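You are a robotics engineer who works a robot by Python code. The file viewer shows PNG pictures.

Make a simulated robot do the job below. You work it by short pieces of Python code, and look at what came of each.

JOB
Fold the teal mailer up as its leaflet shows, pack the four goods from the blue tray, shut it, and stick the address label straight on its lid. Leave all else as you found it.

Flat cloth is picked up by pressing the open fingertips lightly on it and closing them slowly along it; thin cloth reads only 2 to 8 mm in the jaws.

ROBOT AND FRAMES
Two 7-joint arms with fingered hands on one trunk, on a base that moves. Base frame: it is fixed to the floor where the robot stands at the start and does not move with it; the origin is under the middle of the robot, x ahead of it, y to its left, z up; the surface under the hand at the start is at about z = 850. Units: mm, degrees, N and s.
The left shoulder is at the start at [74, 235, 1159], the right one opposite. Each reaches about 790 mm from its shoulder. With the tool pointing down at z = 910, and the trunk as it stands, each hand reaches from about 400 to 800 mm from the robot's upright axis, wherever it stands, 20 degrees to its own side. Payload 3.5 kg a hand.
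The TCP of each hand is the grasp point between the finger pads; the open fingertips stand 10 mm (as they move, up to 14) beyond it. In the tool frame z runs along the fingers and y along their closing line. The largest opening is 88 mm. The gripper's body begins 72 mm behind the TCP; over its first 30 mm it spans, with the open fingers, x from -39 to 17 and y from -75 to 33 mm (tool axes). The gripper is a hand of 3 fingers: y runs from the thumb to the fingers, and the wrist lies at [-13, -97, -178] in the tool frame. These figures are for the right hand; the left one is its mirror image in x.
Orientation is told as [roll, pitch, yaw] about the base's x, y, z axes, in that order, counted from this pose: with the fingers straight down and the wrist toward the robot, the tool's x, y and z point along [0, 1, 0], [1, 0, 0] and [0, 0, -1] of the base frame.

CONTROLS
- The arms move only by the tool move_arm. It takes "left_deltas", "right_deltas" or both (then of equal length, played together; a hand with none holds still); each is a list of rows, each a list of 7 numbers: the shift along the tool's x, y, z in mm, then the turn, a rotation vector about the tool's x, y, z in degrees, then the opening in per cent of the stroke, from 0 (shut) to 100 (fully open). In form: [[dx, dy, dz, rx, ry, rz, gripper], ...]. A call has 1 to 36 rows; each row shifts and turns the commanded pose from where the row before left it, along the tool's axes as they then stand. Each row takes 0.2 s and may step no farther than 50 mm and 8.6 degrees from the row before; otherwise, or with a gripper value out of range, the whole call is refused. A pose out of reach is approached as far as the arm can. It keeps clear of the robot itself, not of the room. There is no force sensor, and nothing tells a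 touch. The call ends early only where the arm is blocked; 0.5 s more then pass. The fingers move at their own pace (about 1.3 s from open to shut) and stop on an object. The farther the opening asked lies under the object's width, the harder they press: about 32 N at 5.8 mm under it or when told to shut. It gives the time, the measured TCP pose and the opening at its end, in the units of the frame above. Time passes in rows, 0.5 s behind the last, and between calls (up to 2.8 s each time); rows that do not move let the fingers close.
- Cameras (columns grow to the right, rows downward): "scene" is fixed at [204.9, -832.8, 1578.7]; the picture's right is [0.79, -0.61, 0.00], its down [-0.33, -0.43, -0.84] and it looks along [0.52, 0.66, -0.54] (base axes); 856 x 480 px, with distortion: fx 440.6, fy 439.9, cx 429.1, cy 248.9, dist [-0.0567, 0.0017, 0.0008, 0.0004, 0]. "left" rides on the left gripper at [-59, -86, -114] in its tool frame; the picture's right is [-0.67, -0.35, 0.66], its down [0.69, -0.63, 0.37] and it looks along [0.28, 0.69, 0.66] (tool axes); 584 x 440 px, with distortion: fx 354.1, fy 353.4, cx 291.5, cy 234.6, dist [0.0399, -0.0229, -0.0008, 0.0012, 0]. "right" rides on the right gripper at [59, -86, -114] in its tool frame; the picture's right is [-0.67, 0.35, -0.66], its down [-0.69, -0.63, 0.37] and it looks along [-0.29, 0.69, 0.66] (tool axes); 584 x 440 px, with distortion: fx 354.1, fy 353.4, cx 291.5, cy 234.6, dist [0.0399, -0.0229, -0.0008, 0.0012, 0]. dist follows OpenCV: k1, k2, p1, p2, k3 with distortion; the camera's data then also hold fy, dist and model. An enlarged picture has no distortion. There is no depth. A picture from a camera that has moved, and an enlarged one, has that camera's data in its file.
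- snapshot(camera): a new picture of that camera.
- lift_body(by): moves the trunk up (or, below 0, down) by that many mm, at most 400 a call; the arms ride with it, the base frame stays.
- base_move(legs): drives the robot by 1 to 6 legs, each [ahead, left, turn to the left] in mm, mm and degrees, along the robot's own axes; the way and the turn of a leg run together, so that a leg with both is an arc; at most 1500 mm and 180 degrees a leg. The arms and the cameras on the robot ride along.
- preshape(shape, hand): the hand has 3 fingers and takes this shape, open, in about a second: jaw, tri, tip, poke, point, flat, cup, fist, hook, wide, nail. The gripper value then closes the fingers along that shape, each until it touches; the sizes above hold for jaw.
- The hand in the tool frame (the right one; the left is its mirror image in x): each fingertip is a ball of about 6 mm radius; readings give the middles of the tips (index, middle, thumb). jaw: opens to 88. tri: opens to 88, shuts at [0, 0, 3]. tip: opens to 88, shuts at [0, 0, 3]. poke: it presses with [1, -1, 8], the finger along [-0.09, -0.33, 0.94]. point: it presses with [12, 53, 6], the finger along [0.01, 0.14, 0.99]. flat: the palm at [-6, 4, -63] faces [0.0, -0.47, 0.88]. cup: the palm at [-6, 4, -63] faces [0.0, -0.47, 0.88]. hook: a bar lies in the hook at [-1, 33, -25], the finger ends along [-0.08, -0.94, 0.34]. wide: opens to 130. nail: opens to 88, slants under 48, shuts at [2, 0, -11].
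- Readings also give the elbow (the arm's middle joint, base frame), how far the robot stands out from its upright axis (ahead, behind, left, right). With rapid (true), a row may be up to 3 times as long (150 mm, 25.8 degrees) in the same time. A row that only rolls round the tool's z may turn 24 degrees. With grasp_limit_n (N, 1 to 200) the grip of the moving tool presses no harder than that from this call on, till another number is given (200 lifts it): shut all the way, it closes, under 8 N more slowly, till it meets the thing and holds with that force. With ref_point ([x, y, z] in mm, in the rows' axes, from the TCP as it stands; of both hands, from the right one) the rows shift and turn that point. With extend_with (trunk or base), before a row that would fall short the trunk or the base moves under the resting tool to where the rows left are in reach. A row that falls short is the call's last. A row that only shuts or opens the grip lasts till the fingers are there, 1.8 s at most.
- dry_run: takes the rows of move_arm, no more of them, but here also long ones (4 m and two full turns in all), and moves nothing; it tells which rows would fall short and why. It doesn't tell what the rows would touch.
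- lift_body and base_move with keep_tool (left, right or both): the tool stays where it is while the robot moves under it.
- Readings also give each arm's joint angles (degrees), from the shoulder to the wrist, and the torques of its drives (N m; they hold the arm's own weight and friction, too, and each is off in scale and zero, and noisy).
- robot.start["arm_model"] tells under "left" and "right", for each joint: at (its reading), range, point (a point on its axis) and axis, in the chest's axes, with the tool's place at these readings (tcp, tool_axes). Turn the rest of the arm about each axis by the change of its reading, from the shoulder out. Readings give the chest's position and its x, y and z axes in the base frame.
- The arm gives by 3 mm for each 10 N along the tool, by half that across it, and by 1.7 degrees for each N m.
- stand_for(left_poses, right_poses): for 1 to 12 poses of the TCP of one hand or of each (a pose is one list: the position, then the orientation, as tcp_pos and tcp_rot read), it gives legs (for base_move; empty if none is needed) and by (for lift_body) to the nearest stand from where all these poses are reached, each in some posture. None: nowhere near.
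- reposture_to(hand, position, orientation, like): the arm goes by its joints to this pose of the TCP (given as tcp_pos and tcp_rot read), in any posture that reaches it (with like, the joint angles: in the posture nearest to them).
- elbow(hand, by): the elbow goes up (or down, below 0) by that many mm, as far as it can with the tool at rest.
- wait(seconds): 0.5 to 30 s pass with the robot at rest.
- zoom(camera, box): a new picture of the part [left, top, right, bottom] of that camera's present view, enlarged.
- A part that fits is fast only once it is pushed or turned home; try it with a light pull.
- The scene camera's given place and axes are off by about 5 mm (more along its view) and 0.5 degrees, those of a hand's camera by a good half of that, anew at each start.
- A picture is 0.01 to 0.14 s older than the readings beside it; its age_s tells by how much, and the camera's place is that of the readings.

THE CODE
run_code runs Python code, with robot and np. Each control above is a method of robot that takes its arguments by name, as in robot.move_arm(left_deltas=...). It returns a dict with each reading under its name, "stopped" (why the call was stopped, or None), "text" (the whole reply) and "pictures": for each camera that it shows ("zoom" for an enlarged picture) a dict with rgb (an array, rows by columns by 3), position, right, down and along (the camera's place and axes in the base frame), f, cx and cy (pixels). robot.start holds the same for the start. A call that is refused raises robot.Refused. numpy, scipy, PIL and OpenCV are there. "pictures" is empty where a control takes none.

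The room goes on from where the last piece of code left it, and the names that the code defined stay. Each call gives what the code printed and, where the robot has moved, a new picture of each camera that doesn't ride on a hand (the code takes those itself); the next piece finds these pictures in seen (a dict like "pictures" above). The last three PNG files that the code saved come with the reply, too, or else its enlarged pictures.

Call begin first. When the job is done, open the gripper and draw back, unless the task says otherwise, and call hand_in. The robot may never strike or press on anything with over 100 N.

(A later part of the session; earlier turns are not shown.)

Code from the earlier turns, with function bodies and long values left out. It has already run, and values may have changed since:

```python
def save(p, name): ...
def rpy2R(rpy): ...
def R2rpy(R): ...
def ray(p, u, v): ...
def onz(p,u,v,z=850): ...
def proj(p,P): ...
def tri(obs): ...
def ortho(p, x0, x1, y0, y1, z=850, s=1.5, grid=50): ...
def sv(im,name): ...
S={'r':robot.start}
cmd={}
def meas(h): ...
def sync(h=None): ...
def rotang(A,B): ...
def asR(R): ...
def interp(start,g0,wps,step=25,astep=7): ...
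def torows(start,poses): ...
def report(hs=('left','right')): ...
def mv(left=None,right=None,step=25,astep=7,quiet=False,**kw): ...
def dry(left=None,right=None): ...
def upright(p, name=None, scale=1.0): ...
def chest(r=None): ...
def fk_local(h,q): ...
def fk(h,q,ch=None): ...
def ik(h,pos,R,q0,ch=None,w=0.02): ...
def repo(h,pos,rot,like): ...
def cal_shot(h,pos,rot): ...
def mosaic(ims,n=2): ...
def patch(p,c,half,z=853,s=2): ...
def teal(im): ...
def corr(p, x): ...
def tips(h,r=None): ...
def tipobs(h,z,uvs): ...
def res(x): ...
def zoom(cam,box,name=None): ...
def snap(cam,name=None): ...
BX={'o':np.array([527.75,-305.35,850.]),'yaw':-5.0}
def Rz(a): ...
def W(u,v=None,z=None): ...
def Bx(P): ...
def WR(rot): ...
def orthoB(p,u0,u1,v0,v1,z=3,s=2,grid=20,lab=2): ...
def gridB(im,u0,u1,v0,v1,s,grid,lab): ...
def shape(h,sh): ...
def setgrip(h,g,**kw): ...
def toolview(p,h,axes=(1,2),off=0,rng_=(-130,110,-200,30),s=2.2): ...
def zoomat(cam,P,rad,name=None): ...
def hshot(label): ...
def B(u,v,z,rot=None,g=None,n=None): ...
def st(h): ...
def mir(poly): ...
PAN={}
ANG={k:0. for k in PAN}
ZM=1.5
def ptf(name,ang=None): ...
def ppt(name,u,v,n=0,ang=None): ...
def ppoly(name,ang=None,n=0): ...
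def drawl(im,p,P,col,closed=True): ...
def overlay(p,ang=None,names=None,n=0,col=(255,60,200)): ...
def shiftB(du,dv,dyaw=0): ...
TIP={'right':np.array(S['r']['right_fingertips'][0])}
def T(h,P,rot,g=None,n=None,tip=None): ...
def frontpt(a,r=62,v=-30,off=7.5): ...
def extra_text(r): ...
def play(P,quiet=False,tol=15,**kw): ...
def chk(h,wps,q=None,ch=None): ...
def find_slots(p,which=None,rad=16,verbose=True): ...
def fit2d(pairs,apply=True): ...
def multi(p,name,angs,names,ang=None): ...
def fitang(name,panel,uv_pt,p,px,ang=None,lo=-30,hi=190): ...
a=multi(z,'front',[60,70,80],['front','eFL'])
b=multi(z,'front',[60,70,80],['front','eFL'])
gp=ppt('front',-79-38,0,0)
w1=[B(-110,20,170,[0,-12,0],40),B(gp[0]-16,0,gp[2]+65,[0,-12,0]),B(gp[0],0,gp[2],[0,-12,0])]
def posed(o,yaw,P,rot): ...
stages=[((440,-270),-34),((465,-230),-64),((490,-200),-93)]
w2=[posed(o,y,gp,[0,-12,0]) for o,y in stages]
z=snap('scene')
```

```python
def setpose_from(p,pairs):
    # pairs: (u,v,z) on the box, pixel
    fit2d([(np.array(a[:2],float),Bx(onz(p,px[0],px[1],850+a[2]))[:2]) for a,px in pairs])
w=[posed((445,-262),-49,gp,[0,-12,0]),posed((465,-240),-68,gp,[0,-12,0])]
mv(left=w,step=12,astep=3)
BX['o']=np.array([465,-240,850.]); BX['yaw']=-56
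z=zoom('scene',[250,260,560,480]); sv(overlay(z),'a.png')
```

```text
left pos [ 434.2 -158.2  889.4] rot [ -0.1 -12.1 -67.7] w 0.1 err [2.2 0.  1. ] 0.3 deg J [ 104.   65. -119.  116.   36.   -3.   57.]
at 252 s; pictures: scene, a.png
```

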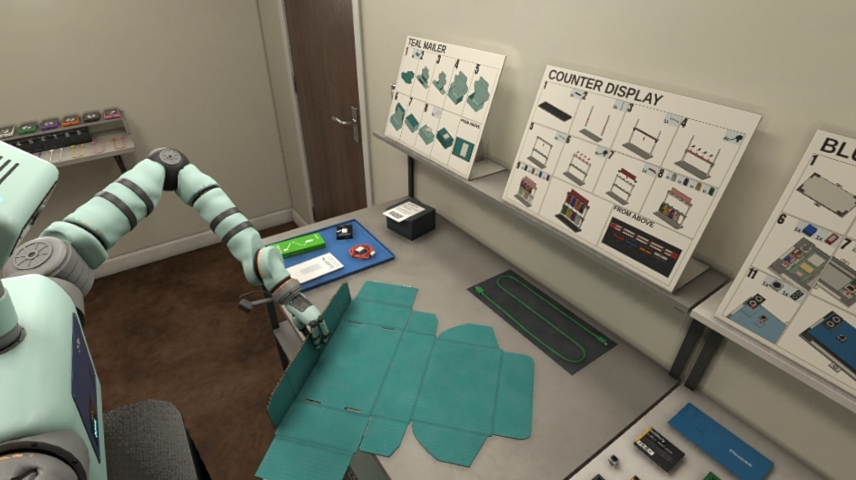

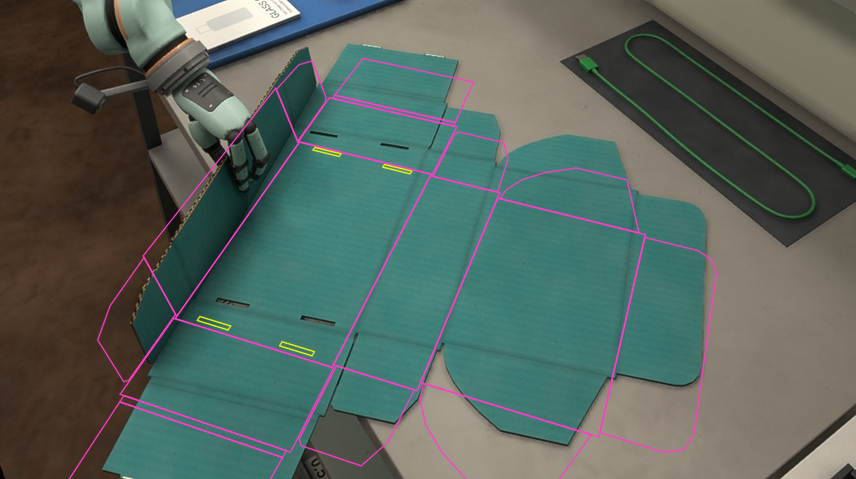

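```python
setpose_from(z,[((-42,116.5,3),(324,134)),((42,116.5,3),(394,146)),((-42,-116.5,3),(233,302)),((42,-116.5,3),(318,320))])
st('left')
w=[(np.array([462,-125,888.]),rpy2R([0,-12,-88])),(np.array([480,-95,888.]),rpy2R([0,-12,-105]))]
chk('left',w); _=dry(left=w)
mv(left=w,step=12,astep=3)
z=zoom('scene',[250,260,560,480],'a.png')
```

```text
shift [-5.3 28.5] turn 5.08 res 0.5 -> [ 485.6 -219.7  850. ] -50.92
left tcpB [-80.2  -1.2  39.4] cmd [-81.6  -2.9  38.4] tipsB [[-78.7, -7.0, 36.2], [-77.2, 8.2, 38.1], [-85.9, -1.6, 36.3]] w 0.1 tq [12.28, 2.61, 5.94, 0.11, 0.0, 0.23, 0.01]
   left [-88.  41.  38.] err 0.1 J [ 112.   57. -134.   95.   11.   37.   54.] elbow [ 307.  129. 1245.] wrist [ 470.    7. 1042.] d 438
   left [-100.   74.   38.] err 0.1 J [ 109.   52. -135.   78.   -5.   65.   42.] elbow [ 321.  109. 1226.] wrist [ 526.   29. 1042.] d 493
every row is in reach
left fingertips at the last pose, as now bent (base frame): [[475.0, -97.0, 884.0], [491.0, -98.0, 885.0], [481.0, -88.0, 884.0]]
left pos [481.  -96.1 887.9] rot [  -0.1  -12.1 -104.8] w 0.1 err [ 1.  -1.1 -0.1] 0.2 deg J [ 104.   55. -127.   78.  -12.   64.   47.]
at 255 s; pictures: scene, a.png
```

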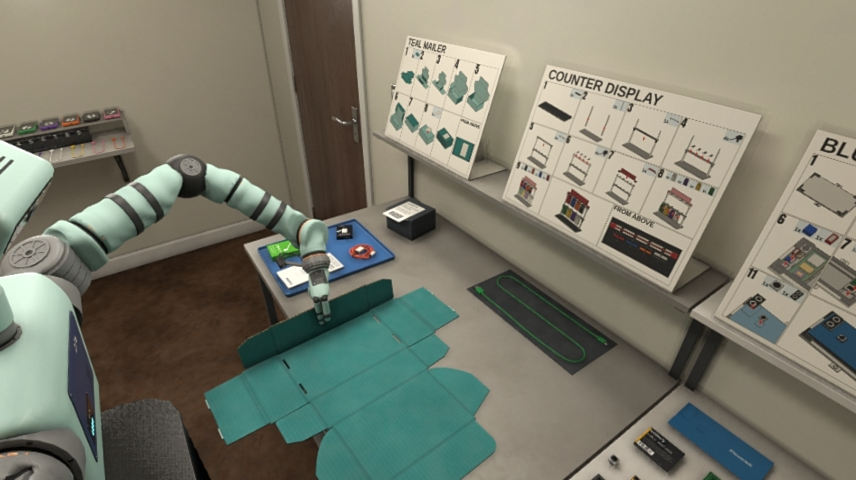

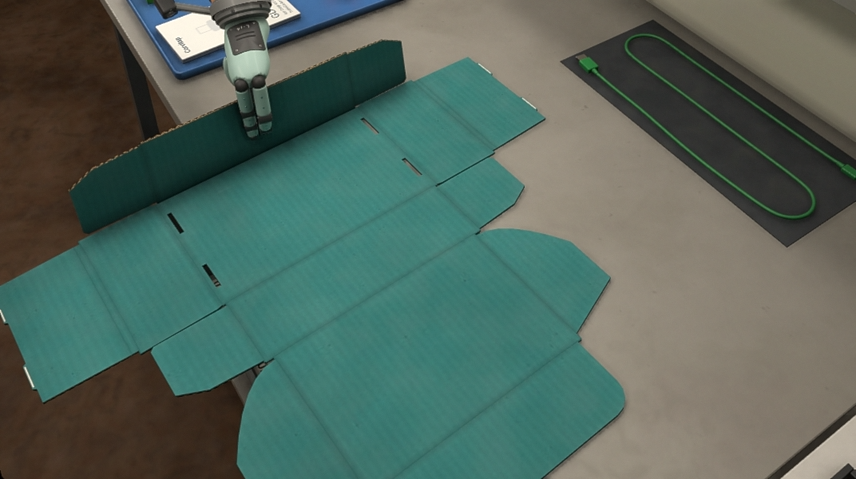

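```python
setpose_from(z,[((-42,116.5,3),(370,126)),((42,116.5,3),(412,166)),((-42,-116.5,3),(176,223)),((42,-116.5,3),(212,275))])
setgrip('left',35)
p,R=cmd['left']; mv(left=[(p+[0,5,80],None),(p+[-30,-20,150],[0,0,-40])])
z=zoom('scene',[200,260,520,480]); fit2d(find_slots(z)); sv(multi(z,'front',[70,80,90],['eFR','eFL']),'a.png')
# table edge in the box frame
for y in (-150,-250,-350): print(Bx([411.5+0.054*(y+300),y,850]))
def caps(shape,g=100):
    C=[((-13,-97,-178),(-13,-97,-178),44,44),((-13,-66,-136),(-13,-56,-124),36,33),((66,-93,-122),(66,-93,-122),24,24),((20,-72,-118),(60,-90,-120),9,9),
       ((4,-42,-100),(3,22,-70),15,10),((-18,-42,-100),(-14,24,-70),15,10)]
    def fing(pts,rs): return [(pts[i],pts[i+1],rs[i],rs[i+1]) for i in range(len(pts)-1)]
    if shape=='jaw':
        t=g/100; L=lambda a,b:[tuple(np.array(x)*t+np.array(y)*(1-t)) for x,y in zip(a,b)]
        C+=fing(L([(3,25,-68),(4,38,-30),(5,45,-12),(5,49,2)],[(3,25,-68),(4,10,-31),(5,5,-12),(5,4,3)]),[8,7.5,7,6])
        C+=fing(L([(-14,28,-68),(-12,53,-36),(-10,54,-12),(-9,50,3)],[(-14,28,-68),(-12,26,-26),(-10,13,-7),(-9,4,3)]),[8,7.5,7,6])
        C+=fing(L([(5,-22,-76),(4,-28,-58),(3,-36,-44),(1,-46,-15),(0,-50,1)],[(5,-22,-76),(4,-22,-58),(3,-22,-42),(1,-12,-14),(0,-6,3)]),[12,13,9,7.5,6])
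    if shape=='point':
        C+=fing([(3,25,-68),(7,40,-32),(10,49,-13),(11.5,53,0)],[8,7.5,7,6])
        C+=fing([(-14,28,-68),(-12,25,-28),(-10,0,-27),(-8,-6,-47)],[8,7.5,7,6])
        C+=fing([(5,-18,-78),(12,-13,-65),(18,-8,-52),(22,17,-32),(15,26,-22)],[12,13,9,7.5,6])
    if shape=='poke':
        C+=fing([(3,25,-68),(3,19,-28),(2,12,-8),(1,6,3)],[8,7.5,7,6])
        C+=fing([(-14,28,-68),(-12,30,-27),(-10,5,-22),(-8,-3,-35)],[8,7.5,7,6])
        C+=fing([(5,-22,-76),(10,-26,-58),(14,-30,-43),(15,-7,-23),(10,5,-32)],[12,13,9,7.5,6])
    P=[];r=[];lab=[]
    for k,(a,b,ra,rb) in enumerate(C):
        a=np.array(a,float); b=np.array(b,float); n=max(1,int(np.linalg.norm(b-a)/6)+1)
        for t in np.linspace(0,1,n): P.append(a+(b-a)*t); r.append(ra+(rb-ra)*t); lab.append(k)
    return np.array(P),np.array(r),np.array(lab)
NAMES=['wrist','flange','cam','bracket','palmI','palmM','idx1','idx2','idx3','mid1','mid2','mid3','th0','th1','th2','th3']
def handB(h,shape,pos,R,g=100):
    P,r,lab=caps(shape,g)
    if h=='left': P=P*[-1,1,1]
    return Bx(P@asR(R).T+pos),r,lab
def pdist(name,P,ang):
    R,t=ptf(name,ang); L=(P-t)@R; poly=np.array(PAN[name][3],float); q=L[:,:2]
    a=poly; b=np.roll(poly,-1,0); e=b-a
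    tt=np.clip(((q[:,None]-a)*e).sum(2)/(e*e).sum(1),0,1); d=np.linalg.norm(q[:,None]-a-tt[...,None]*e,axis=2).min(1)
    cr=e[None,:,0]*(q[:,None,1]-a[None,:,1])-e[None,:,1]*(q[:,None,0]-a[None,:,0])
    d[(cr>=0).all(1)|(cr<=0).all(1)]=0
    return np.hypot(d,L[:,2]-ZM)-1.5
def clear(h,shape,pos,R,ang=None,g=100,thr=8,names=None,table=True,show=True):
    ang=ang or ANG; P,r,lab=handB(h,shape,pos,R,g); out=[]
    for k in (names or PAN):
        d=pdist(k,P,ang)-r
        for l in np.unique(lab[d<thr]): out.append((round(float(d[lab==l].min()),1),k,NAMES[l]))
    if table:
        Pw=W(P); ex=411.5+0.054*(Pw[:,1]+300)-Pw[:,0]; dz=np.maximum(Pw[:,2]-850,0)+np.maximum(815-Pw[:,2],0)
        d=np.hypot(np.maximum(ex,0),dz)-r
        for l in np.unique(lab[d<thr]): out.append((round(float(d[lab==l].min()),1),'table',NAMES[l]))
    out.sort()
    if show: print('   ',' | '.join('%s-%s %.0f'%(n,k,d) for d,k,n in out[:8]))
    return out
```

```text
shift [-35.1  24.6] turn -38.30 res 1.1 -> [ 482.6 -176.9  850. ] -89.23
left pos [ 451.5 -114.6 1036.8] rot [ -0.2   0.1 -39.9] w 31.6 err [ 1.5  0.4 -1.2] 0.2 deg J [  59.   51.  -22.  119. -150.  113.  168.]
(1, 1) 0.97 [ 1.2 -0.5]
(-1, 1) 0.93 [1.5 0.2]
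(1, -1) 0.91 [-0.5 -1.5]
(-1, -1) 0.86 [-3.2 -0.5]
shift [-0.2 -0.6] turn -0.75 res 1.4 -> [ 482.  -176.7  850. ] -89.98
[-26.7 -62.4   0. ]
[ 73.3 -67.9   0. ]
[173.3 -73.3   0. ]
at 262 s; pictures: scene, a.png
```

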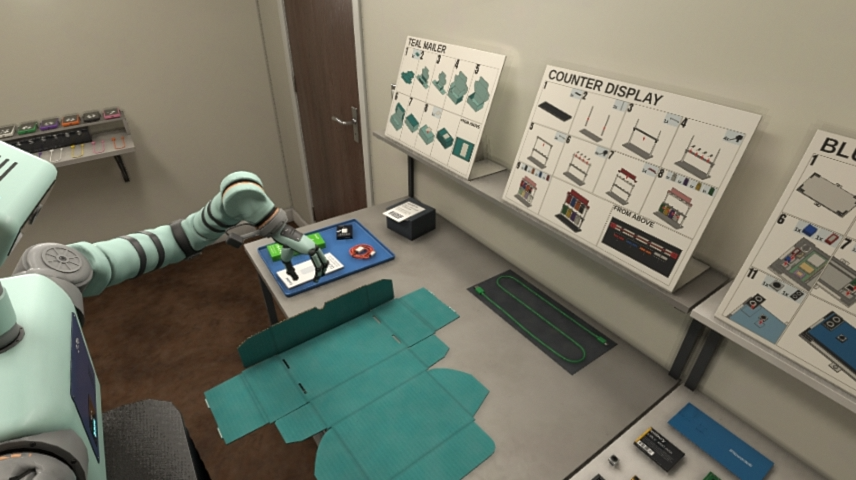

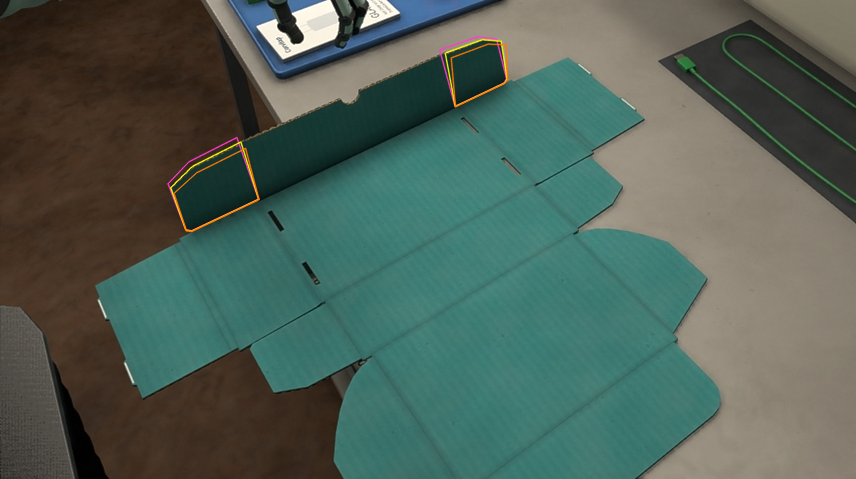

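```python
ANG['front']=78
q,e=ik('left',cmd['left'][0],cmd['left'][1],np.array([80,55,-55,115,95,-105,100.])); print(q,e)
from scipy.optimize import differential_evolution
TIPS={('point','left'):np.array([-11.5,53,0.]),('point','right'):np.array([11.5,53,0.]),('jaw','left'):np.array([0,1,3.]),('jaw','right'):np.array([0,1,3.])}
def holdcost(x,sh,show=False):
    R=WR(x[2:5]); pos=W(x[0],x[1],9.2)-R@TIPS[(sh,'left')]
    P,r,lab=handB('left',sh,pos,R,0); a=dict(ANG,back=140)
    dl=min((pdist(k,P,a)-r).min() for k in ['back','lid','tuck','wR','eBR','wL'])
    df=min((pdist(k,P,a)-r).min() for k in ['front','eFR','eFL'])
    m=np.linalg.norm(P-[x[0],x[1],9.2],axis=1)>22; dz=(P[m,2]-r[m]).min()-3
    if show: print(sh,x.round(0),'lid %.0f front %.0f floor %.0f'%(dl,df,dz))
    return -min(dl,12)+3*max(0,5-df)+3*max(0,6-dz)-0.15*x[0]
for sh in ['point','jaw']:
  for yr in [(-20,50),(50,110)]:
    s_=differential_evolution(holdcost,[(-50,40),(-55,0),(-40,40),(-55,10),yr],args=(sh,),maxiter=25,popsize=10,seed=1,tol=1e-3,polish=False); holdcost(s_.x,sh,True)
```

```text
[ 67.5  63.5 -36.9 119.  101.6 -93.   57.7] 0.012209601832885312
point [ 40. -51.  28.   9.  50.] lid -7 front 84 floor 22
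point [ 37. -53.  17.  10. 108.] lid -6 front 107 floor 24
jaw [ 40. -34.  12.   9.  45.] lid -7 front 100 floor 15
jaw [ 40. -23.  32.   1.  82.] lid -6 front 105 floor 14
at 262 s; pictures: none, as the robot has not moved
```

```python
def sweepd(P,r,amax):
    best=1e9
    for k in ['back','lid','tuck','wR','eBR','wL']:
        a=dict(ANG,back=amax); R,t=ptf(k,a); L=(P-t)@R
        d=pdist(k,P,a)
        ang_=np.degrees(np.arctan2(P[:,2]-ZM,P[:,0]-79)); rad=np.hypot(P[:,2]-ZM,P[:,0]-79)
        Pf=np.stack([79+rad,P[:,1],np.full(len(P),ZM)],1); dflat=pdist(k,Pf,{n:0 for n in PAN})
        behind=ang_<amax
        d=np.where(behind,np.where(dflat<=-1.4,-np.abs(L[:,2]-ZM),dflat),d)
        best=min(best,(d-r).min())
    return best
def holdcost(x,sh,show=False):
    R=WR(x[2:5]); pos=W(x[0],x[1],9.2)-R@TIPS[(sh,'left')]
    P,r,lab=handB('left',sh,pos,R,0)
    dl=sweepd(P,r,140)
    df=min((pdist(k,P,ANG)-r).min() for k in ['front','eFR','eFL'])
    m=np.linalg.norm(P-[x[0],x[1],9.2],axis=1)>22; dz=(P[m,2]-r[m]).min()-3
    if show: print(sh,x.round(0),'lid %.0f front %.0f floor %.0f'%(dl,df,dz))
    return -min(dl,8)+5*max(0,5-df)+5*max(0,6-dz)-0.1*x[0]
for sh in ['point','jaw']:
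  for yr in [(-20,50),(50,110)]:
    s_=differential_evolution(holdcost,[(-50,40),(-55,0),(-40,40),(-55,10),yr],args=(sh,),maxiter=30,popsize=10,seed=1,tol=1e-3,polish=False); holdcost(s_.x,sh,True)
```

```text
point [-16. -55.  10.  -4.  34.] lid -6 front 5 floor 19
point [-37. -54.  20. -25.  75.] lid 5 front 5 floor 6
jaw [-36. -28.   0. -13.   3.] lid -9 front 5 floor 18
jaw [  7. -53. -36. -34. 109.] lid -1 front 8 floor 6
at 262 s; pictures: none, as the robot has not moved
```

```python
repo('left',cmd['left'][0],cmd['left'][1],q)
shape('left','jaw'); shape('right','point'); S['r']=robot.wait(seconds=0.5)
TIP['right']=np.array([11.5,53,0.]); TIP['left']=np.array([-11.5,53,0.])
hold=B(-12,-8,6,[0,0,55])
clear('left','jaw',hold[0],hold[1],dict(ANG,back=105),thr=25); chk('left',[hold])
def backpt(a,r=66,v=-92,off=7.5): return ppt('back',79+r,v,-off,dict(ANG,back=a))
plan=[]
for a in [0,10,20,30,40,50,60,70,80,90,100]:
    v=np.interp(a,[30,80],[-92,-40]); pit=np.interp(a,[10,70],[-68,-35]); w=T('right',backpt(a,66,v),[0,pit,135]); plan.append(w)
    print(a,end=''); clear('right','point',w[0],w[1],dict(ANG,back=a),thr=10)
app=[T('right',[250,-260,120],[0,-35,135]),T('right',[240,-240,-30],[0,-68,135]),T('right',[145,-95,-25],[0,-68,135])]
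for w in app: clear('right','point',w[0],w[1],thr=15)
chk('right',app+plan[::3]); _=dry(right=app+plan)
```

```text
[] None
left pos [ 450.1 -115.6 1038. ] rot [  0.1   0.1 -40.1] w 31.3 err [ 0.1 -0.6  0. ] 0.2 deg J [ 69.  65. -39. 120. 102. -91.  58.]
    mid3-base -6 | idx3-base -5 | th3-base -4 | mid3-table -3 | idx3-table -2 | th3-table -1 | idx2-base 8 | mid2-base 8
   left [-12.  -8.   6.] err 0.1 J [ 54.  47. -50. 109.  66. -78.  58.] elbow [ 268.  154. 1010.] wrist [ 402.  -99. 1034.] d 389
0    mid1-wR -4 | palmM-wR -3 | idx2-back -2 | idx3-back -2 | idx2-lid -2 | idx3-lid -2 | idx1-wR -2 | palmI-wR -2
10    idx2-back -0 | idx3-back -0 | idx2-lid -0 | idx3-lid -0 | idx2-wR 2 | idx1-lid 3 | idx1-wR 3 | idx3-wR 6
20    idx3-back 0 | idx2-back 0 | idx2-lid 0 | idx3-lid 0 | idx2-wR 4 | idx1-lid 5 | idx1-wR 5 | idx3-wR 7
30    idx3-back -0 | idx2-back 1 | idx2-lid 1 | idx3-lid 1 | idx2-wR 5 | idx1-wR 6 | idx1-lid 6 | idx3-wR 7
40    idx3-back 0 | idx2-back 2 | idx2-lid 2 | idx3-lid 2 | idx1-lid 8
50    idx3-back -0 | idx2-back 2 | idx2-lid 2 | idx3-lid 2
60    idx3-back -0 | idx2-back 3 | idx2-lid 3 | idx3-lid 3
70    idx3-back 0 | idx2-back 4 | idx2-lid 4 | idx3-lid 4
80    idx3-back 0 | idx3-lid 5 | idx2-back 6 | idx2-lid 6
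90    idx3-back -0 | idx3-lid 6 | idx2-back 8 | idx2-lid 8
100    idx3-back -0 | idx3-lid 7 | idx2-back 9 | idx2-lid 10
    
    
    mid1-wR 15
   right [ 289. -283.   90.] err 22.7 J [ -49.   75.   17.  144.  164.  -19. -100.] elbow [-143. -745. 1123.] wrist [  95. -626. 1012.] d 237
   right [ 262. -246.  -79.] err 0.2 J [ -23.   21.   -4.   98.  164.  -72. -109.] elbow [-147. -566.  888.] wrist [ 103. -590.  748.] d 428
   right [ 167. -101.  -74.] err 0.0 J [   0.   11.  -12.   88.  149.  -54. -110.] elbow [ -23. -526.  842.] wrist [ 248. -495.  753.] d 463
   right [167. -98. -55.] err 0.0 J [   0.   13.  -12.   92.  147.  -50. -108.] elbow [ -25. -533.  844.] wrist [ 251. -495.  772.] d 449
   right [ 168. -104.  -16.] err 0.1 J [  3.  32. -25. 110. 134. -20. -98.] elbow [ -14. -620.  876.] wrist [ 244. -497.  849.] d 383
   right [155. -81.  20.] err 0.2 J [  35.   59.  -57.  122.  157.   20. -111.] elbow [ 122. -711.  996.] wrist [ 276. -475.  943.] d 335
   right [125. -63.  37.] err 0.1 J [  54.   59.  -70.  122.  164.   31. -112.] elbow [ 186. -695. 1040.] wrist [ 300. -439.  977.] d 336
right hand would fall short: row 1, 2 (row 1: joint 1, 4 at its end (1 is at the shoulder); short by 87.0 mm and 14.0 degrees; another posture of the arm reaches the last pose; with extend_with the robot looks for a place from which the rows are in reach)
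right fingertips at the last pose, as now bent (base frame): [[443.0, -251.0, 917.0], [403.0, -318.0, 923.0], [416.0, -273.0, 920.0]]
at 270 s; pictures: scene
```

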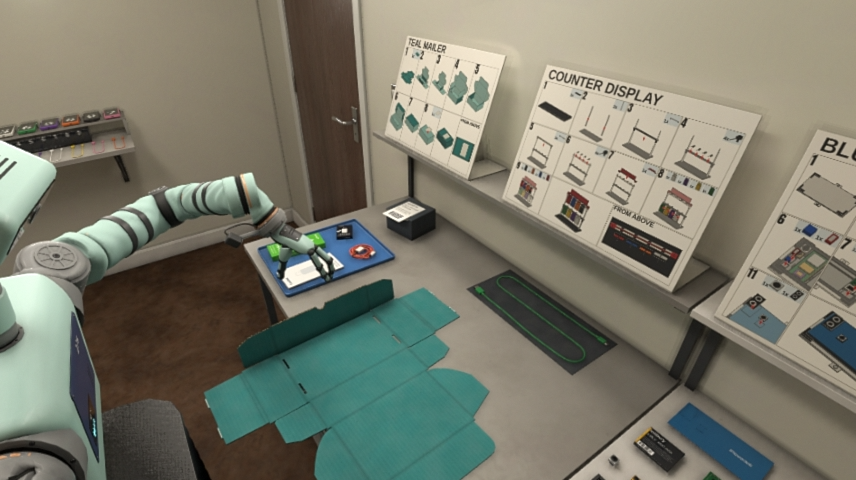

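```python
r=robot.base_move(legs=[[-50,0,0]]); S['r']=r; sync(); print(r['robot x, y, heading']); report()
app=[T('right',[400,-150,120],[0,-30,125]),T('right',[400,-160,-30],[0,-60,130]),T('right',[200,-125,-30],[0,-70,135]),T('right',[145,-95,-25],[0,-70,135])]
for w in app: clear('right','point',w[0],w[1],thr=15)
chk('right',app+plan[::3]); _=dry(right=app+plan); _=dry(left=[hold])
```

```text
[-92.8, -223.7, -3.9]
left pos [ 400.5 -112.  1038.8] rot [  0.    0.  -39.9] w 82.0 err [0. 0. 0.] 0.0 deg J [ 69.  65. -39. 120. 102. -91.  58.]
right pos [ 301.9 -683.6 1019.3] rot [-0.2  0.1 15.8] w 80.6 err [0. 0. 0.] 0.0 deg J [  21.   55.   32.  114.  117. -130.   42.]
    
    
    
    
   right [ 436. -181.   94.] err 0.1 J [  18.   15.   48.  120.  115. -124.    0.] elbow [  14. -568.  861.] wrist [ 167. -722. 1049.] d 346
   right [ 426. -173.  -76.] err 0.1 J [  23.    0.   68.   76.  130. -131.  -49.] elbow [  31. -497.  849.] wrist [ 162. -742.  779.] d 499
   right [ 221. -130.  -80.] err 0.1 J [  23.  -23.   58.   79.  120. -119.  -69.] elbow [  30. -373.  864.] wrist [ 220. -548.  740.] d 489
   right [ 166. -100.  -75.] err 0.1 J [  20.  -23.   43.   77.  116. -100.  -82.] elbow [  20. -369.  863.] wrist [ 250. -493.  745.] d 497
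   right [167. -98. -55.] err 0.0 J [ 17. -23.  37.  83. 113. -95. -78.] elbow [  10. -367.  861.] wrist [ 251. -495.  772.] d 477
   right [ 168. -104.  -16.] err 0.1 J [ 12. -23.  27. 101.  97. -89. -61.] elbow [ -11. -364.  859.] wrist [ 244. -497.  849.] d 417
   right [155. -81.  20.] err 0.1 J [ 20. -23.  22. 111.  73. -93. -38.] elbow [  24. -360.  867.] wrist [ 276. -475.  943.] d 382
   right [125. -63.  37.] err 0.0 J [ 25. -23.  16. 109.  62. -93. -30.] elbow [  45. -356.  876.] wrist [ 300. -439.  977.] d 387
every row is in reach
right fingertips at the last pose, as now bent (base frame): [[443.0, -253.0, 918.0], [403.0, -320.0, 924.0], [415.0, -275.0, 921.0]]
every row is in reach
left fingertips at the last pose, as now bent (base frame): [[511.0, -196.0, 852.0], [521.0, -185.0, 852.0], [432.0, -135.0, 854.0]]
at 275 s; pictures: scene
```

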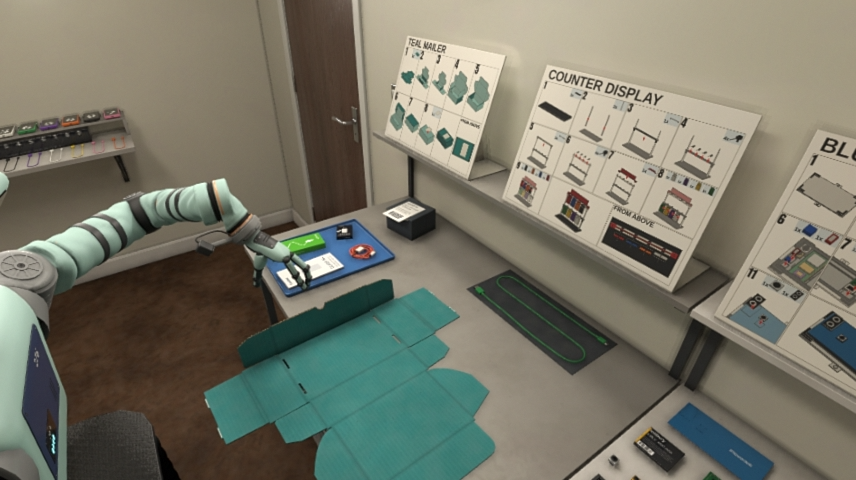

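```python
mv(left=[B(-12,-8,150,[0,0,55]),B(-12,-8,20),B(-12,-8,5,None,None,4)],quiet=True); st('left')
mv(right=app); st('right'); print(S['r']['right_elbow'])
z=zoom('scene',[200,260,520,480]); fit2d(find_slots(z,verbose=False)); save(z,'a.png')
```

```text
left tcpB [-12.8  -7.4  10.4] cmd [-12.  -8.   5.] tipsB [[18.6, 29.2, 8.2], [8.7, 38.6, 9.6], [-42.4, -49.0, 8.8]] w 80.8 tq [6.44, 3.96, 2.07, -0.42, 0.22, -0.6, -0.07]
right pos [ 383.4 -344.2  774.6] rot [ -0.9 -70.   45.7] w 80.6 err [ 1.  -1.5 -0.6] 0.4 deg J [ 10.  -5.  11.  77. 132. -74. -95.]
right tcpB [167.5 -98.7 -75.4] cmd [165.9 -99.7 -74.8] tipsB [[146.6, -93.9, -25.7], [207.0, -127.4, -64.0], [165.7, -118.3, -42.9]] w 80.6 tq [6.15, -1.82, -0.42, 5.77, 0.43, 0.11, 0.17]
[-17.6, -446.2, 841.4]
shift [0.7 0.3] turn 0.32 res 0.4 -> [ 482.4 -177.3  850. ] -89.66
at 287 s; pictures: scene, a.png
```

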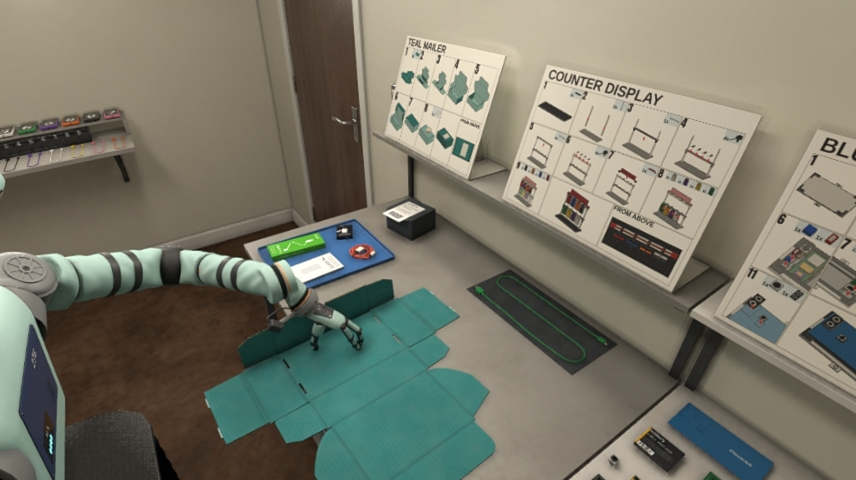

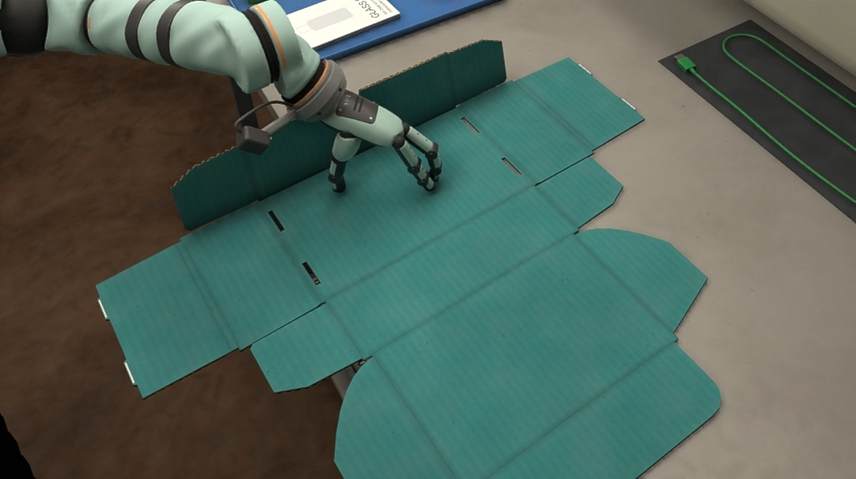

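```python
mv(left=[B(-12,-8,3.5)],quiet=True)
def bw(a,r=66):
    v=np.interp(a,[30,80],[-92,-40]); pit=np.interp(a,[10,70],[-68,-35]); return T('right',backpt(a,r,v),[0,pit,135])
mv(right=[bw(a) for a in range(0,51,10)],step=10,astep=4); st('right'); st('left')
z=zoom('scene',[200,200,560,480]); sv(overlay(z,dict(ANG,back=50)),'a.png')
```

```text
right pos [ 394.2 -341.1  858.5] rot [  0.  -46.2  45.4] w 80.6 err [-0.  -1.9 -0.6] 0.2 deg J [ 15.  29. -20. 109.  82. -31. -35.]
right tcpB [163.2 -89.1   8.5] cmd [161.3 -89.1   9.1] tipsB [[130.0, -71.6, 45.8], [196.8, -111.5, 38.4], [151.6, -98.6, 43.4]] w 80.6 tq [9.7, 0.66, 3.73, 7.37, 0.75, 1.1, 0.26]
left tcpB [-12.7  -6.   11.8] cmd [-12.   -8.    3.5] tipsB [[18.9, 30.6, 9.7], [9.2, 40.1, 10.2], [-38.3, -44.4, 9.5]] w 77.1 tq [4.68, 2.89, 0.48, -0.4, 0.62, -0.73, -0.06]
at 292 s; pictures: scene, a.png
```

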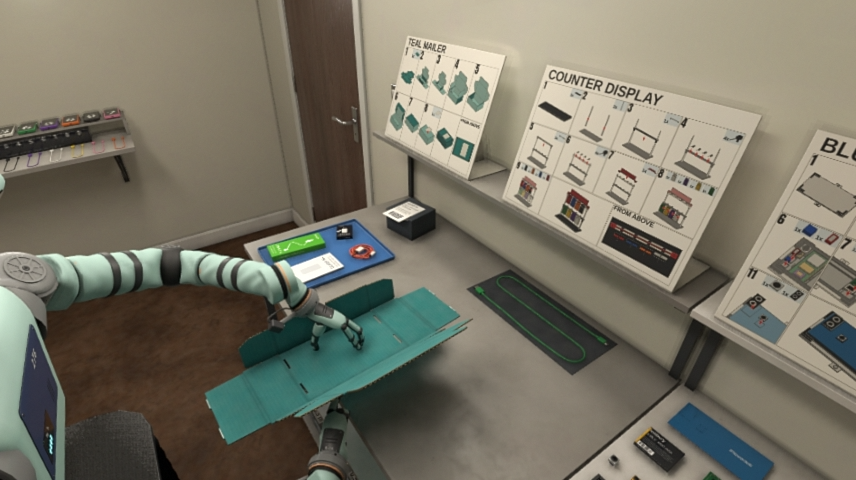

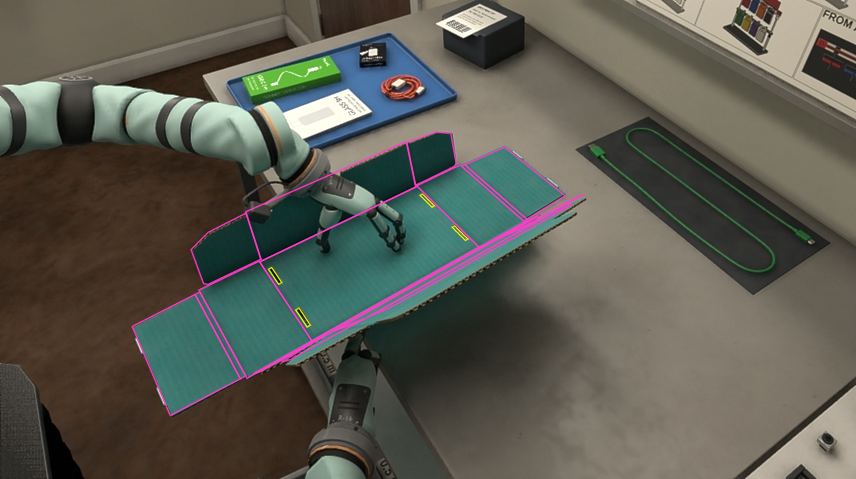

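```python
mv(right=[bw(a) for a in list(range(60,101,10))+[106]],step=10,astep=4); st('right'); st('left')
z=zoom('scene',[200,160,600,480]); sv(overlay(z,dict(ANG,back=100)),'a.png')
mv(right=[bw(a) for a in range(100,45,-10)],step=10,astep=4,quiet=True)
z=zoom('scene',[200,160,600,480]); sv(multi(z,'back',[55,65,75],['eBL','eBR','back']),'b.png')
```

```text
right pos [ 420.3 -287.4  886.1] rot [  0.2 -35.4  45.1] w 0.1 err [-0.1 -2.8 -0.5] 0.4 deg J [ 27.  21. -22. 109.  58. -52.  -1.]
right tcpB [109.7 -62.7  36.1] cmd [106.8 -62.6  36.6] tipsB [[70.7, -38.6, 69.0], [138.8, -80.6, 72.8], [93.5, -67.4, 70.1]] w 0.1 tq [9.66, -1.23, 2.35, 5.98, 0.61, 0.68, 0.08]
left tcpB [-12.7  -5.5  11.4] cmd [-12.   -8.    3.5] tipsB [[18.8, 31.1, 9.2], [9.1, 40.6, 9.6], [-38.9, -43.5, 9.5]] w 76.6 tq [4.9, 2.92, 0.43, -0.07, 0.67, -0.66, -0.15]
at 301 s; pictures: scene, a.png, b.png
```

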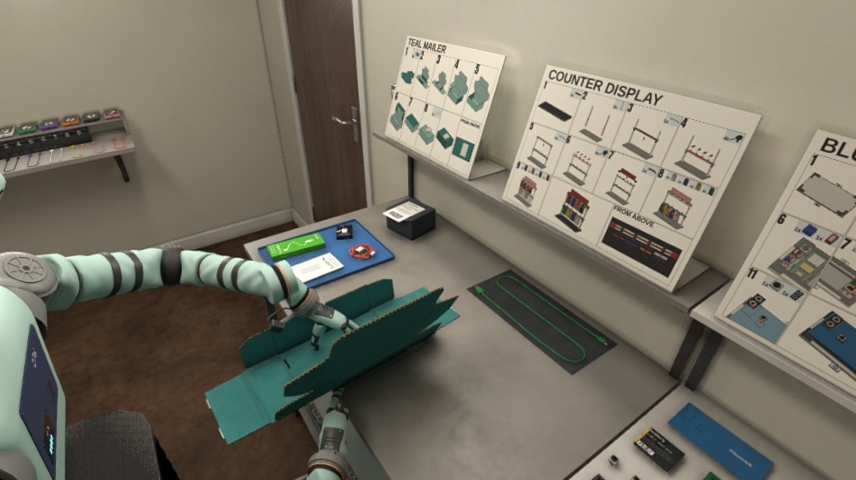

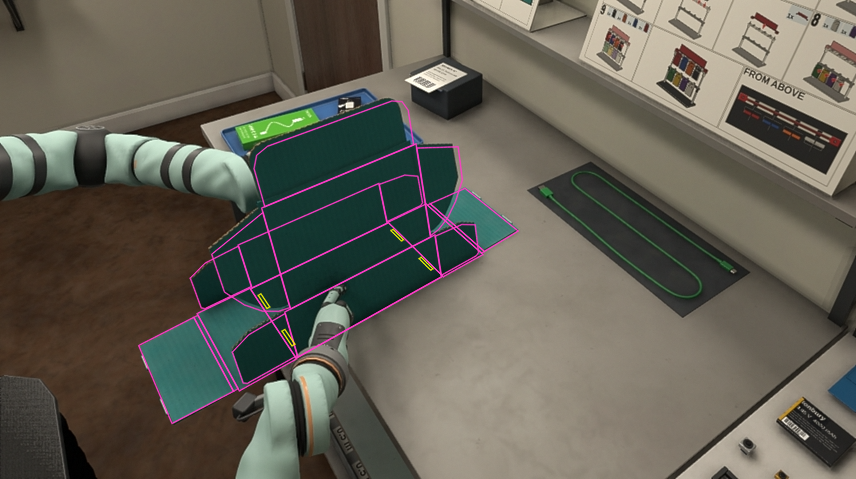

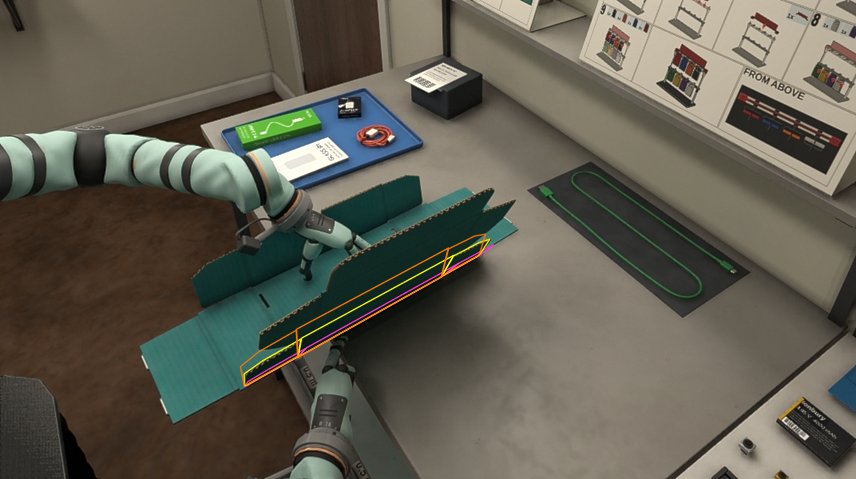

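```python
ANG['back']=65
mv(left=[B(-12,-8,30),B(-20,-30,140)],quiet=True)
shape('left','jaw'); setgrip('left',0); print(S['r']['left_fingertips'])
for P,rot in [([0,-50,9],[-36,-34,109]),([-8,-48,9],[-36,-30,105]),([-5,-48,9],[-40,-25,100])]:
    w=T('left',P,rot,tip=[0,1,3]); print(P,rot,R2rpy(w[1]))
    clear('left','jaw',w[0],w[1],dict(ANG,back=142),g=0,thr=10,table=False,names=[k for k in PAN if k!='base']); clear('left','jaw',w[0],w[1],g=0,names=['base'],table=False); chk('left',[w]); dry(left=[w])
def bw2(a,r=64):
    pit=np.interp(a,[90,140],[-35,-15]); return T('right',backpt(a,r,-42),[0,pit,140])
for a in (60,100,120,135,148):
    w=bw2(a); print(a,end=''); clear('right','point',w[0],w[1],dict(ANG,back=a),thr=10)
chk('right',[bw2(100),bw2(148)])
```

```text
[[-4.5, 40.0, 4.9], [8.9, 3.9, 4.1], [0.0, -2.8, 2.5]]
[0, -50, 9] [-36, -34, 109] [-36.  -34.   19.3]
    flange-wR -1 | palmI-lid 2 | flange-eFR 3 | palmI-wR 4 | idx1-lid 4 | th0-wR 9 | th0-lid 10 | cam-eBR 10
    th3-base -4 | mid3-base -3 | th2-base 3 | idx3-base 4 | mid2-base 8
   left [ -1. -53.  10.] err 0.2 J [ 31.  36. -53. 115. -13. -75. 128.] elbow [132. 144. 912.] wrist [ 244. -120.  920.] d 363
every row is in reach
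left fingertips at the last pose, as now bent (base frame): [[460.0, -172.0, 880.0], [435.0, -169.0, 855.0], [430.0, -178.0, 856.0]]
[-8, -48, 9] [-36, -30, 105] [-36.  -30.   15.3]
    flange-eFR -14 | wrist-eFR -6 | flange-wR 2 | bracket-wR 4 | palmI-lid 8
    th3-base -4 | mid3-base -3 | idx3-base 4 | th2-base 4 | mid2-base 7
   left [ -9. -50.  11.] err 0.2 J [ 23.  32. -40. 116.  -8. -62. 108.] elbow [ 94. 136. 888.] wrist [255. -98. 931.] d 358
every row is in reach
left fingertips at the last pose, as now bent (base frame): [[460.0, -166.0, 876.0], [437.0, -161.0, 854.0], [431.0, -170.0, 856.0]]
[-5, -48, 9] [-40, -25, 100] [-40.  -25.   10.3]
    flange-eFR -29 | wrist-eFR -12 | bracket-wR -5 | flange-front -0 | palmM-eFR 1 | palmM-front 2 | cam-wR 3 | flange-wR 10
    mid3-base -4 | th3-base -3 | idx3-base 4 | mid2-base 5 | th2-base 5
   left [ -7. -50.  11.] err 0.2 J [ 15.  21. -24. 115.  10. -49.  77.] elbow [ 54.  98. 859.] wrist [270. -74. 936.] d 363
every row is in reach
left fingertips at the last pose, as now bent (base frame): [[458.0, -172.0, 872.0], [438.0, -164.0, 853.0], [431.0, -173.0, 856.0]]
60    idx3-back -0 | idx2-back 3 | idx2-lid 3 | idx3-lid 3
100    idx3-back -0 | idx3-lid 9 | idx2-back 9
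120    idx3-back 0 | idx3-lid 9
135    idx3-back -0 | idx3-lid 9
148    idx3-back -0 | idx3-lid 9
   right [117. -62.  39.] err 0.1 J [ 32.  27. -24. 107.  68. -55.  -2.] elbow [  92. -589.  900.] wrist [ 319. -438.  991.] d 395
   right [ 75. -66.  28.] err 0.0 J [ 42.  22. -31. 103.  64. -75.  19.] elbow [ 144. -554.  920.] wrist [ 337. -369. 1025.] d 410
at 313 s; pictures: scene
```

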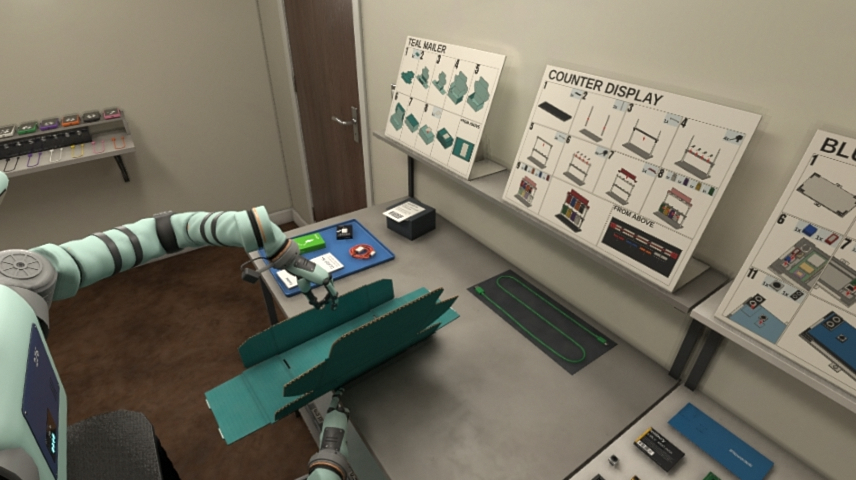

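```python
S['r']=robot.wait(seconds=1); print(S['r']['left_fingertips'])
setgrip('left',60); print(S['r']['left_fingertips']); setgrip('left',0); S['r']=robot.wait(seconds=0.5); print(S['r']['left_fingertips'])
rh=[-36,-33,110]
mv(left=[T('left',[0,-50,150],[-15,-15,90],tip=[0,1,3]),T('left',[3,-50,110],rh,tip=[0,1,3]),T('left',[3,-50,22],rh,tip=[0,1,3])]); st('left')
sv(mosaic([snap('left'),snap('right')]),'a.png')
```

```text
[[-4.5, 13.8, 4.4], [8.9, 3.9, 4.1], [-1.8, -1.6, 3.1]]
[[-4.3, 32.2, 4.0], [8.8, 32.1, 3.3], [0.8, -32.0, 3.6]]
[[-5.1, -2.8, 1.5], [8.8, -0.4, 2.5], [2.2, 0.7, -0.2]]
left pos [ 430.9 -181.7  873.1] rot [-35.8 -32.8  20.1] w 0.0 err [ 1.1 -2.  -0.4] 0.3 deg J [ 42.  41. -63. 118.  -4. -86. 140.]
left tcpB [  4.1 -51.5  23.1] cmd [  2.1 -52.6  23.5] tipsB [[9.8, -55.7, 23.3], [-3.1, -49.5, 18.2], [0.6, -48.2, 26.6]] w 0.0 tq [9.2, 3.07, 5.67, 3.35, -0.53, -0.21, -0.03]
at 322 s; pictures: scene, a.png
```

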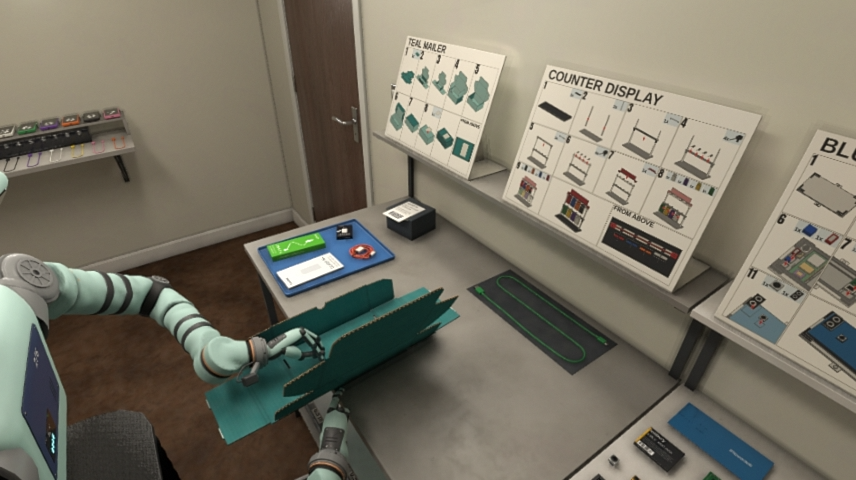

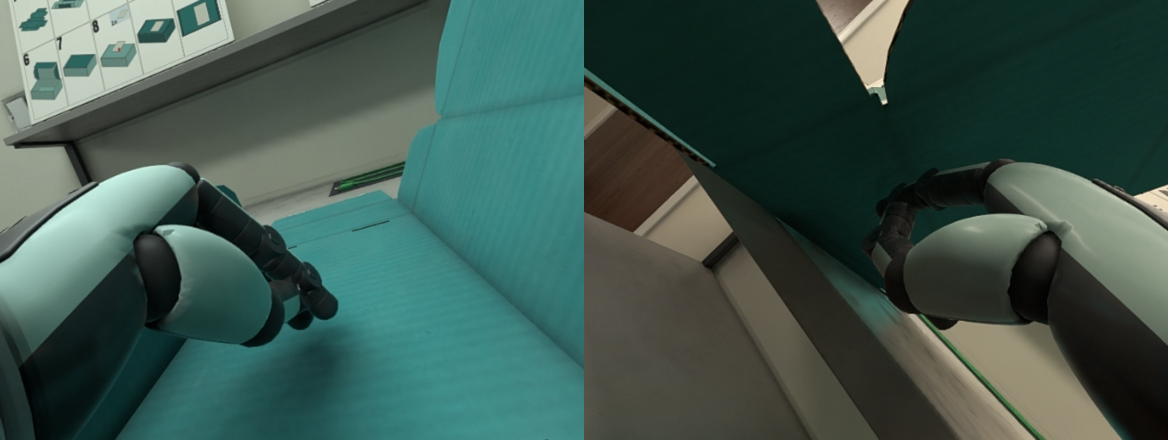

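```python
def fest(h,tq0):
    q=S['r'][h+'_joint angles']; p,R,pts,axs=fk(h,q); J=np.cross(axs,p-pts)/1000
    return np.linalg.lstsq(J,-(np.array(S['r'][h+'_joint torques'])-tq0),rcond=None)[0]
tq0=np.array(S['r']['left_joint torques'])
for z_ in (12,7,3):
    mv(left=[T('left',[3,-50,z_],rh,tip=[0,1,3],n=2)],quiet=True); st('left'); print(fest('left',tq0))
mv(right=[bw2(a) for a in list(range(50,121,10))+[128]],step=10,astep=4); st('right'); st('left'); print(fest('left',tq0))
z=zoom('scene',[150,160,550,480]); sv(overlay(z,dict(ANG,back=122)),'a.png'); sv(overlay(snap('left'),dict(ANG,back=122)),'b.png')
```

```text
left tcpB [  3.1 -53.5  15.3] cmd [  2.1 -52.6  13.5] tipsB [[8.5, -56.5, 14.9], [-4.6, -50.2, 9.1], [-0.3, -50.2, 18.8]] w 0.0 tq [4.35, 4.23, 2.06, 0.68, 1.46, -0.1, -0.3]
[ 1.2 -1.9  9.9]
left tcpB [  2.  -54.4  15.9] cmd [  2.1 -52.6   8.5] tipsB [[7.4, -57.4, 15.4], [-5.5, -51.5, 10.9], [-0.7, -51.0, 19.1]] w 0.0 tq [0.32, 5.0, -0.91, -2.79, 2.93, 0.32, -0.43]
[-2.2 -1.2 20.7]
left tcpB [  2.6 -55.3  15.1] cmd [  2.1 -52.6   4.5] tipsB [[7.9, -58.3, 14.6], [-5.0, -51.3, 10.2], [-0.1, -51.9, 18.3]] w 0.0 tq [-2.96, 6.08, -3.18, -4.21, 4.22, 0.75, -0.49]
[-0.4 -3.4 26.4]
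right pos [ 418.9 -271.7  888.9] rot [ -0.1 -19.8  50.3] w 0.1 err [ 1.2 -2.9  0.3] 0.1 deg J [ 41.  27. -30. 106.  65. -69.  16.]
right tcpB [ 94.  -64.   38.9] cmd [ 91.1 -65.2  38.6] tipsB [[47.0, -40.8, 56.4], [116.0, -72.3, 83.2], [71.4, -64.6, 69.4]] w 0.1 tq [11.15, -0.33, 3.09, 4.96, 0.58, 0.72, 0.06]
left tcpB [  2.4 -55.1  15. ] cmd [  2.1 -52.6   4.5] tipsB [[7.8, -58.1, 14.5], [-5.2, -51.1, 10.1], [-0.3, -51.7, 18.2]] w 0.0 tq [-1.76, 5.58, -2.57, -4.0, 4.13, 0.81, -0.54]
[-2.4 -1.6 25.6]
at 329 s; pictures: scene, a.png, b.png
```

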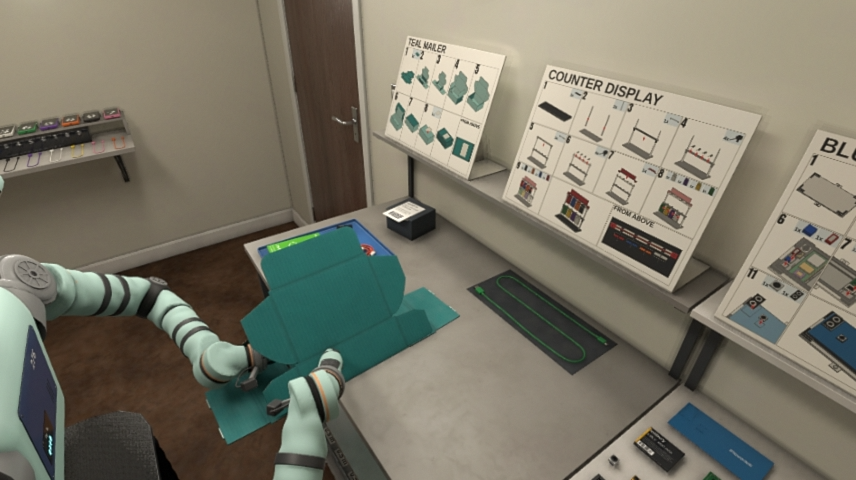

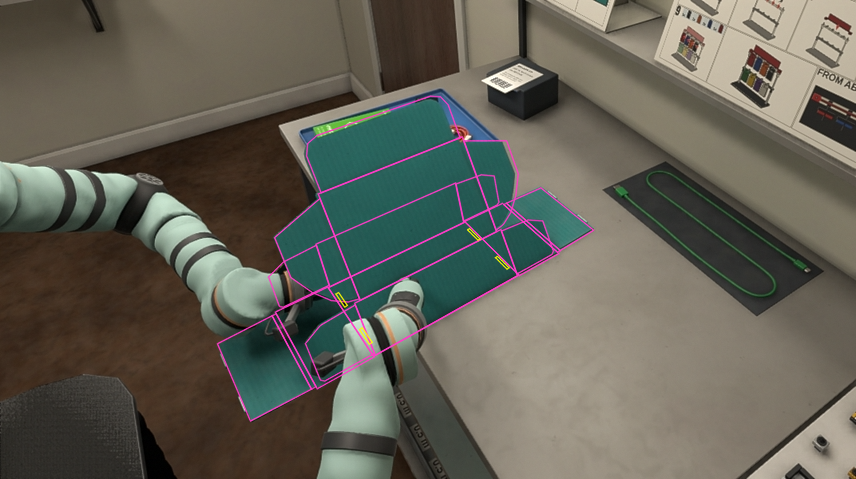

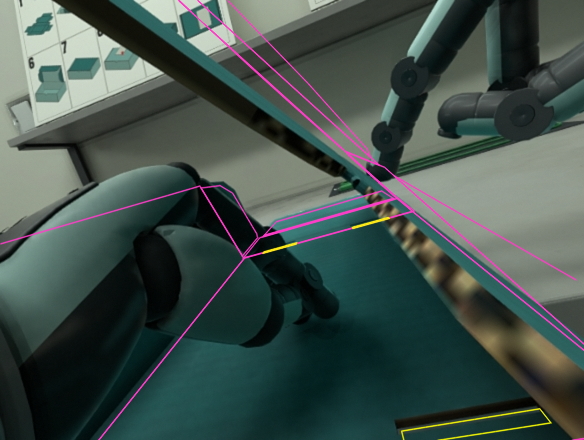

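```python
mv(right=[bw2(a) for a in (135,142,150)],step=8,astep=4); st('right')
z=zoom('scene',[150,160,550,480]); sv(overlay(z,dict(ANG,back=143)),'a.png')
mv(right=[bw2(a) for a in range(140,55,-10)],step=10,astep=4,quiet=True)
z=zoom('scene',[150,160,550,480]); sv(multi(z,'back',[80,90,100],['eBL','eBR','back','tuck']),'b.png'); sv(multi(snap('left'),'back',[80,90,100],['eBL','wL']),'c.png')
```

```text
right pos [ 417.4 -257.1  883.3] rot [  0.3 -16.7  49.8] w 80.6 err [ 0.7 -5.4  7. ] 1.8 deg J [ 43.  25. -33. 104.  64. -72.  20.]
right tcpB [ 79.4 -65.5  33.3] cmd [ 73.9 -66.1  26.3] tipsB [[36.0, -41.9, 46.8], [99.6, -72.0, 78.7], [55.7, -64.6, 63.0]] w 80.6 tq [6.43, -3.73, -2.01, 2.1, 0.8, -0.23, -0.01]
at 336 s; pictures: scene, a.png, b.png, c.png
```

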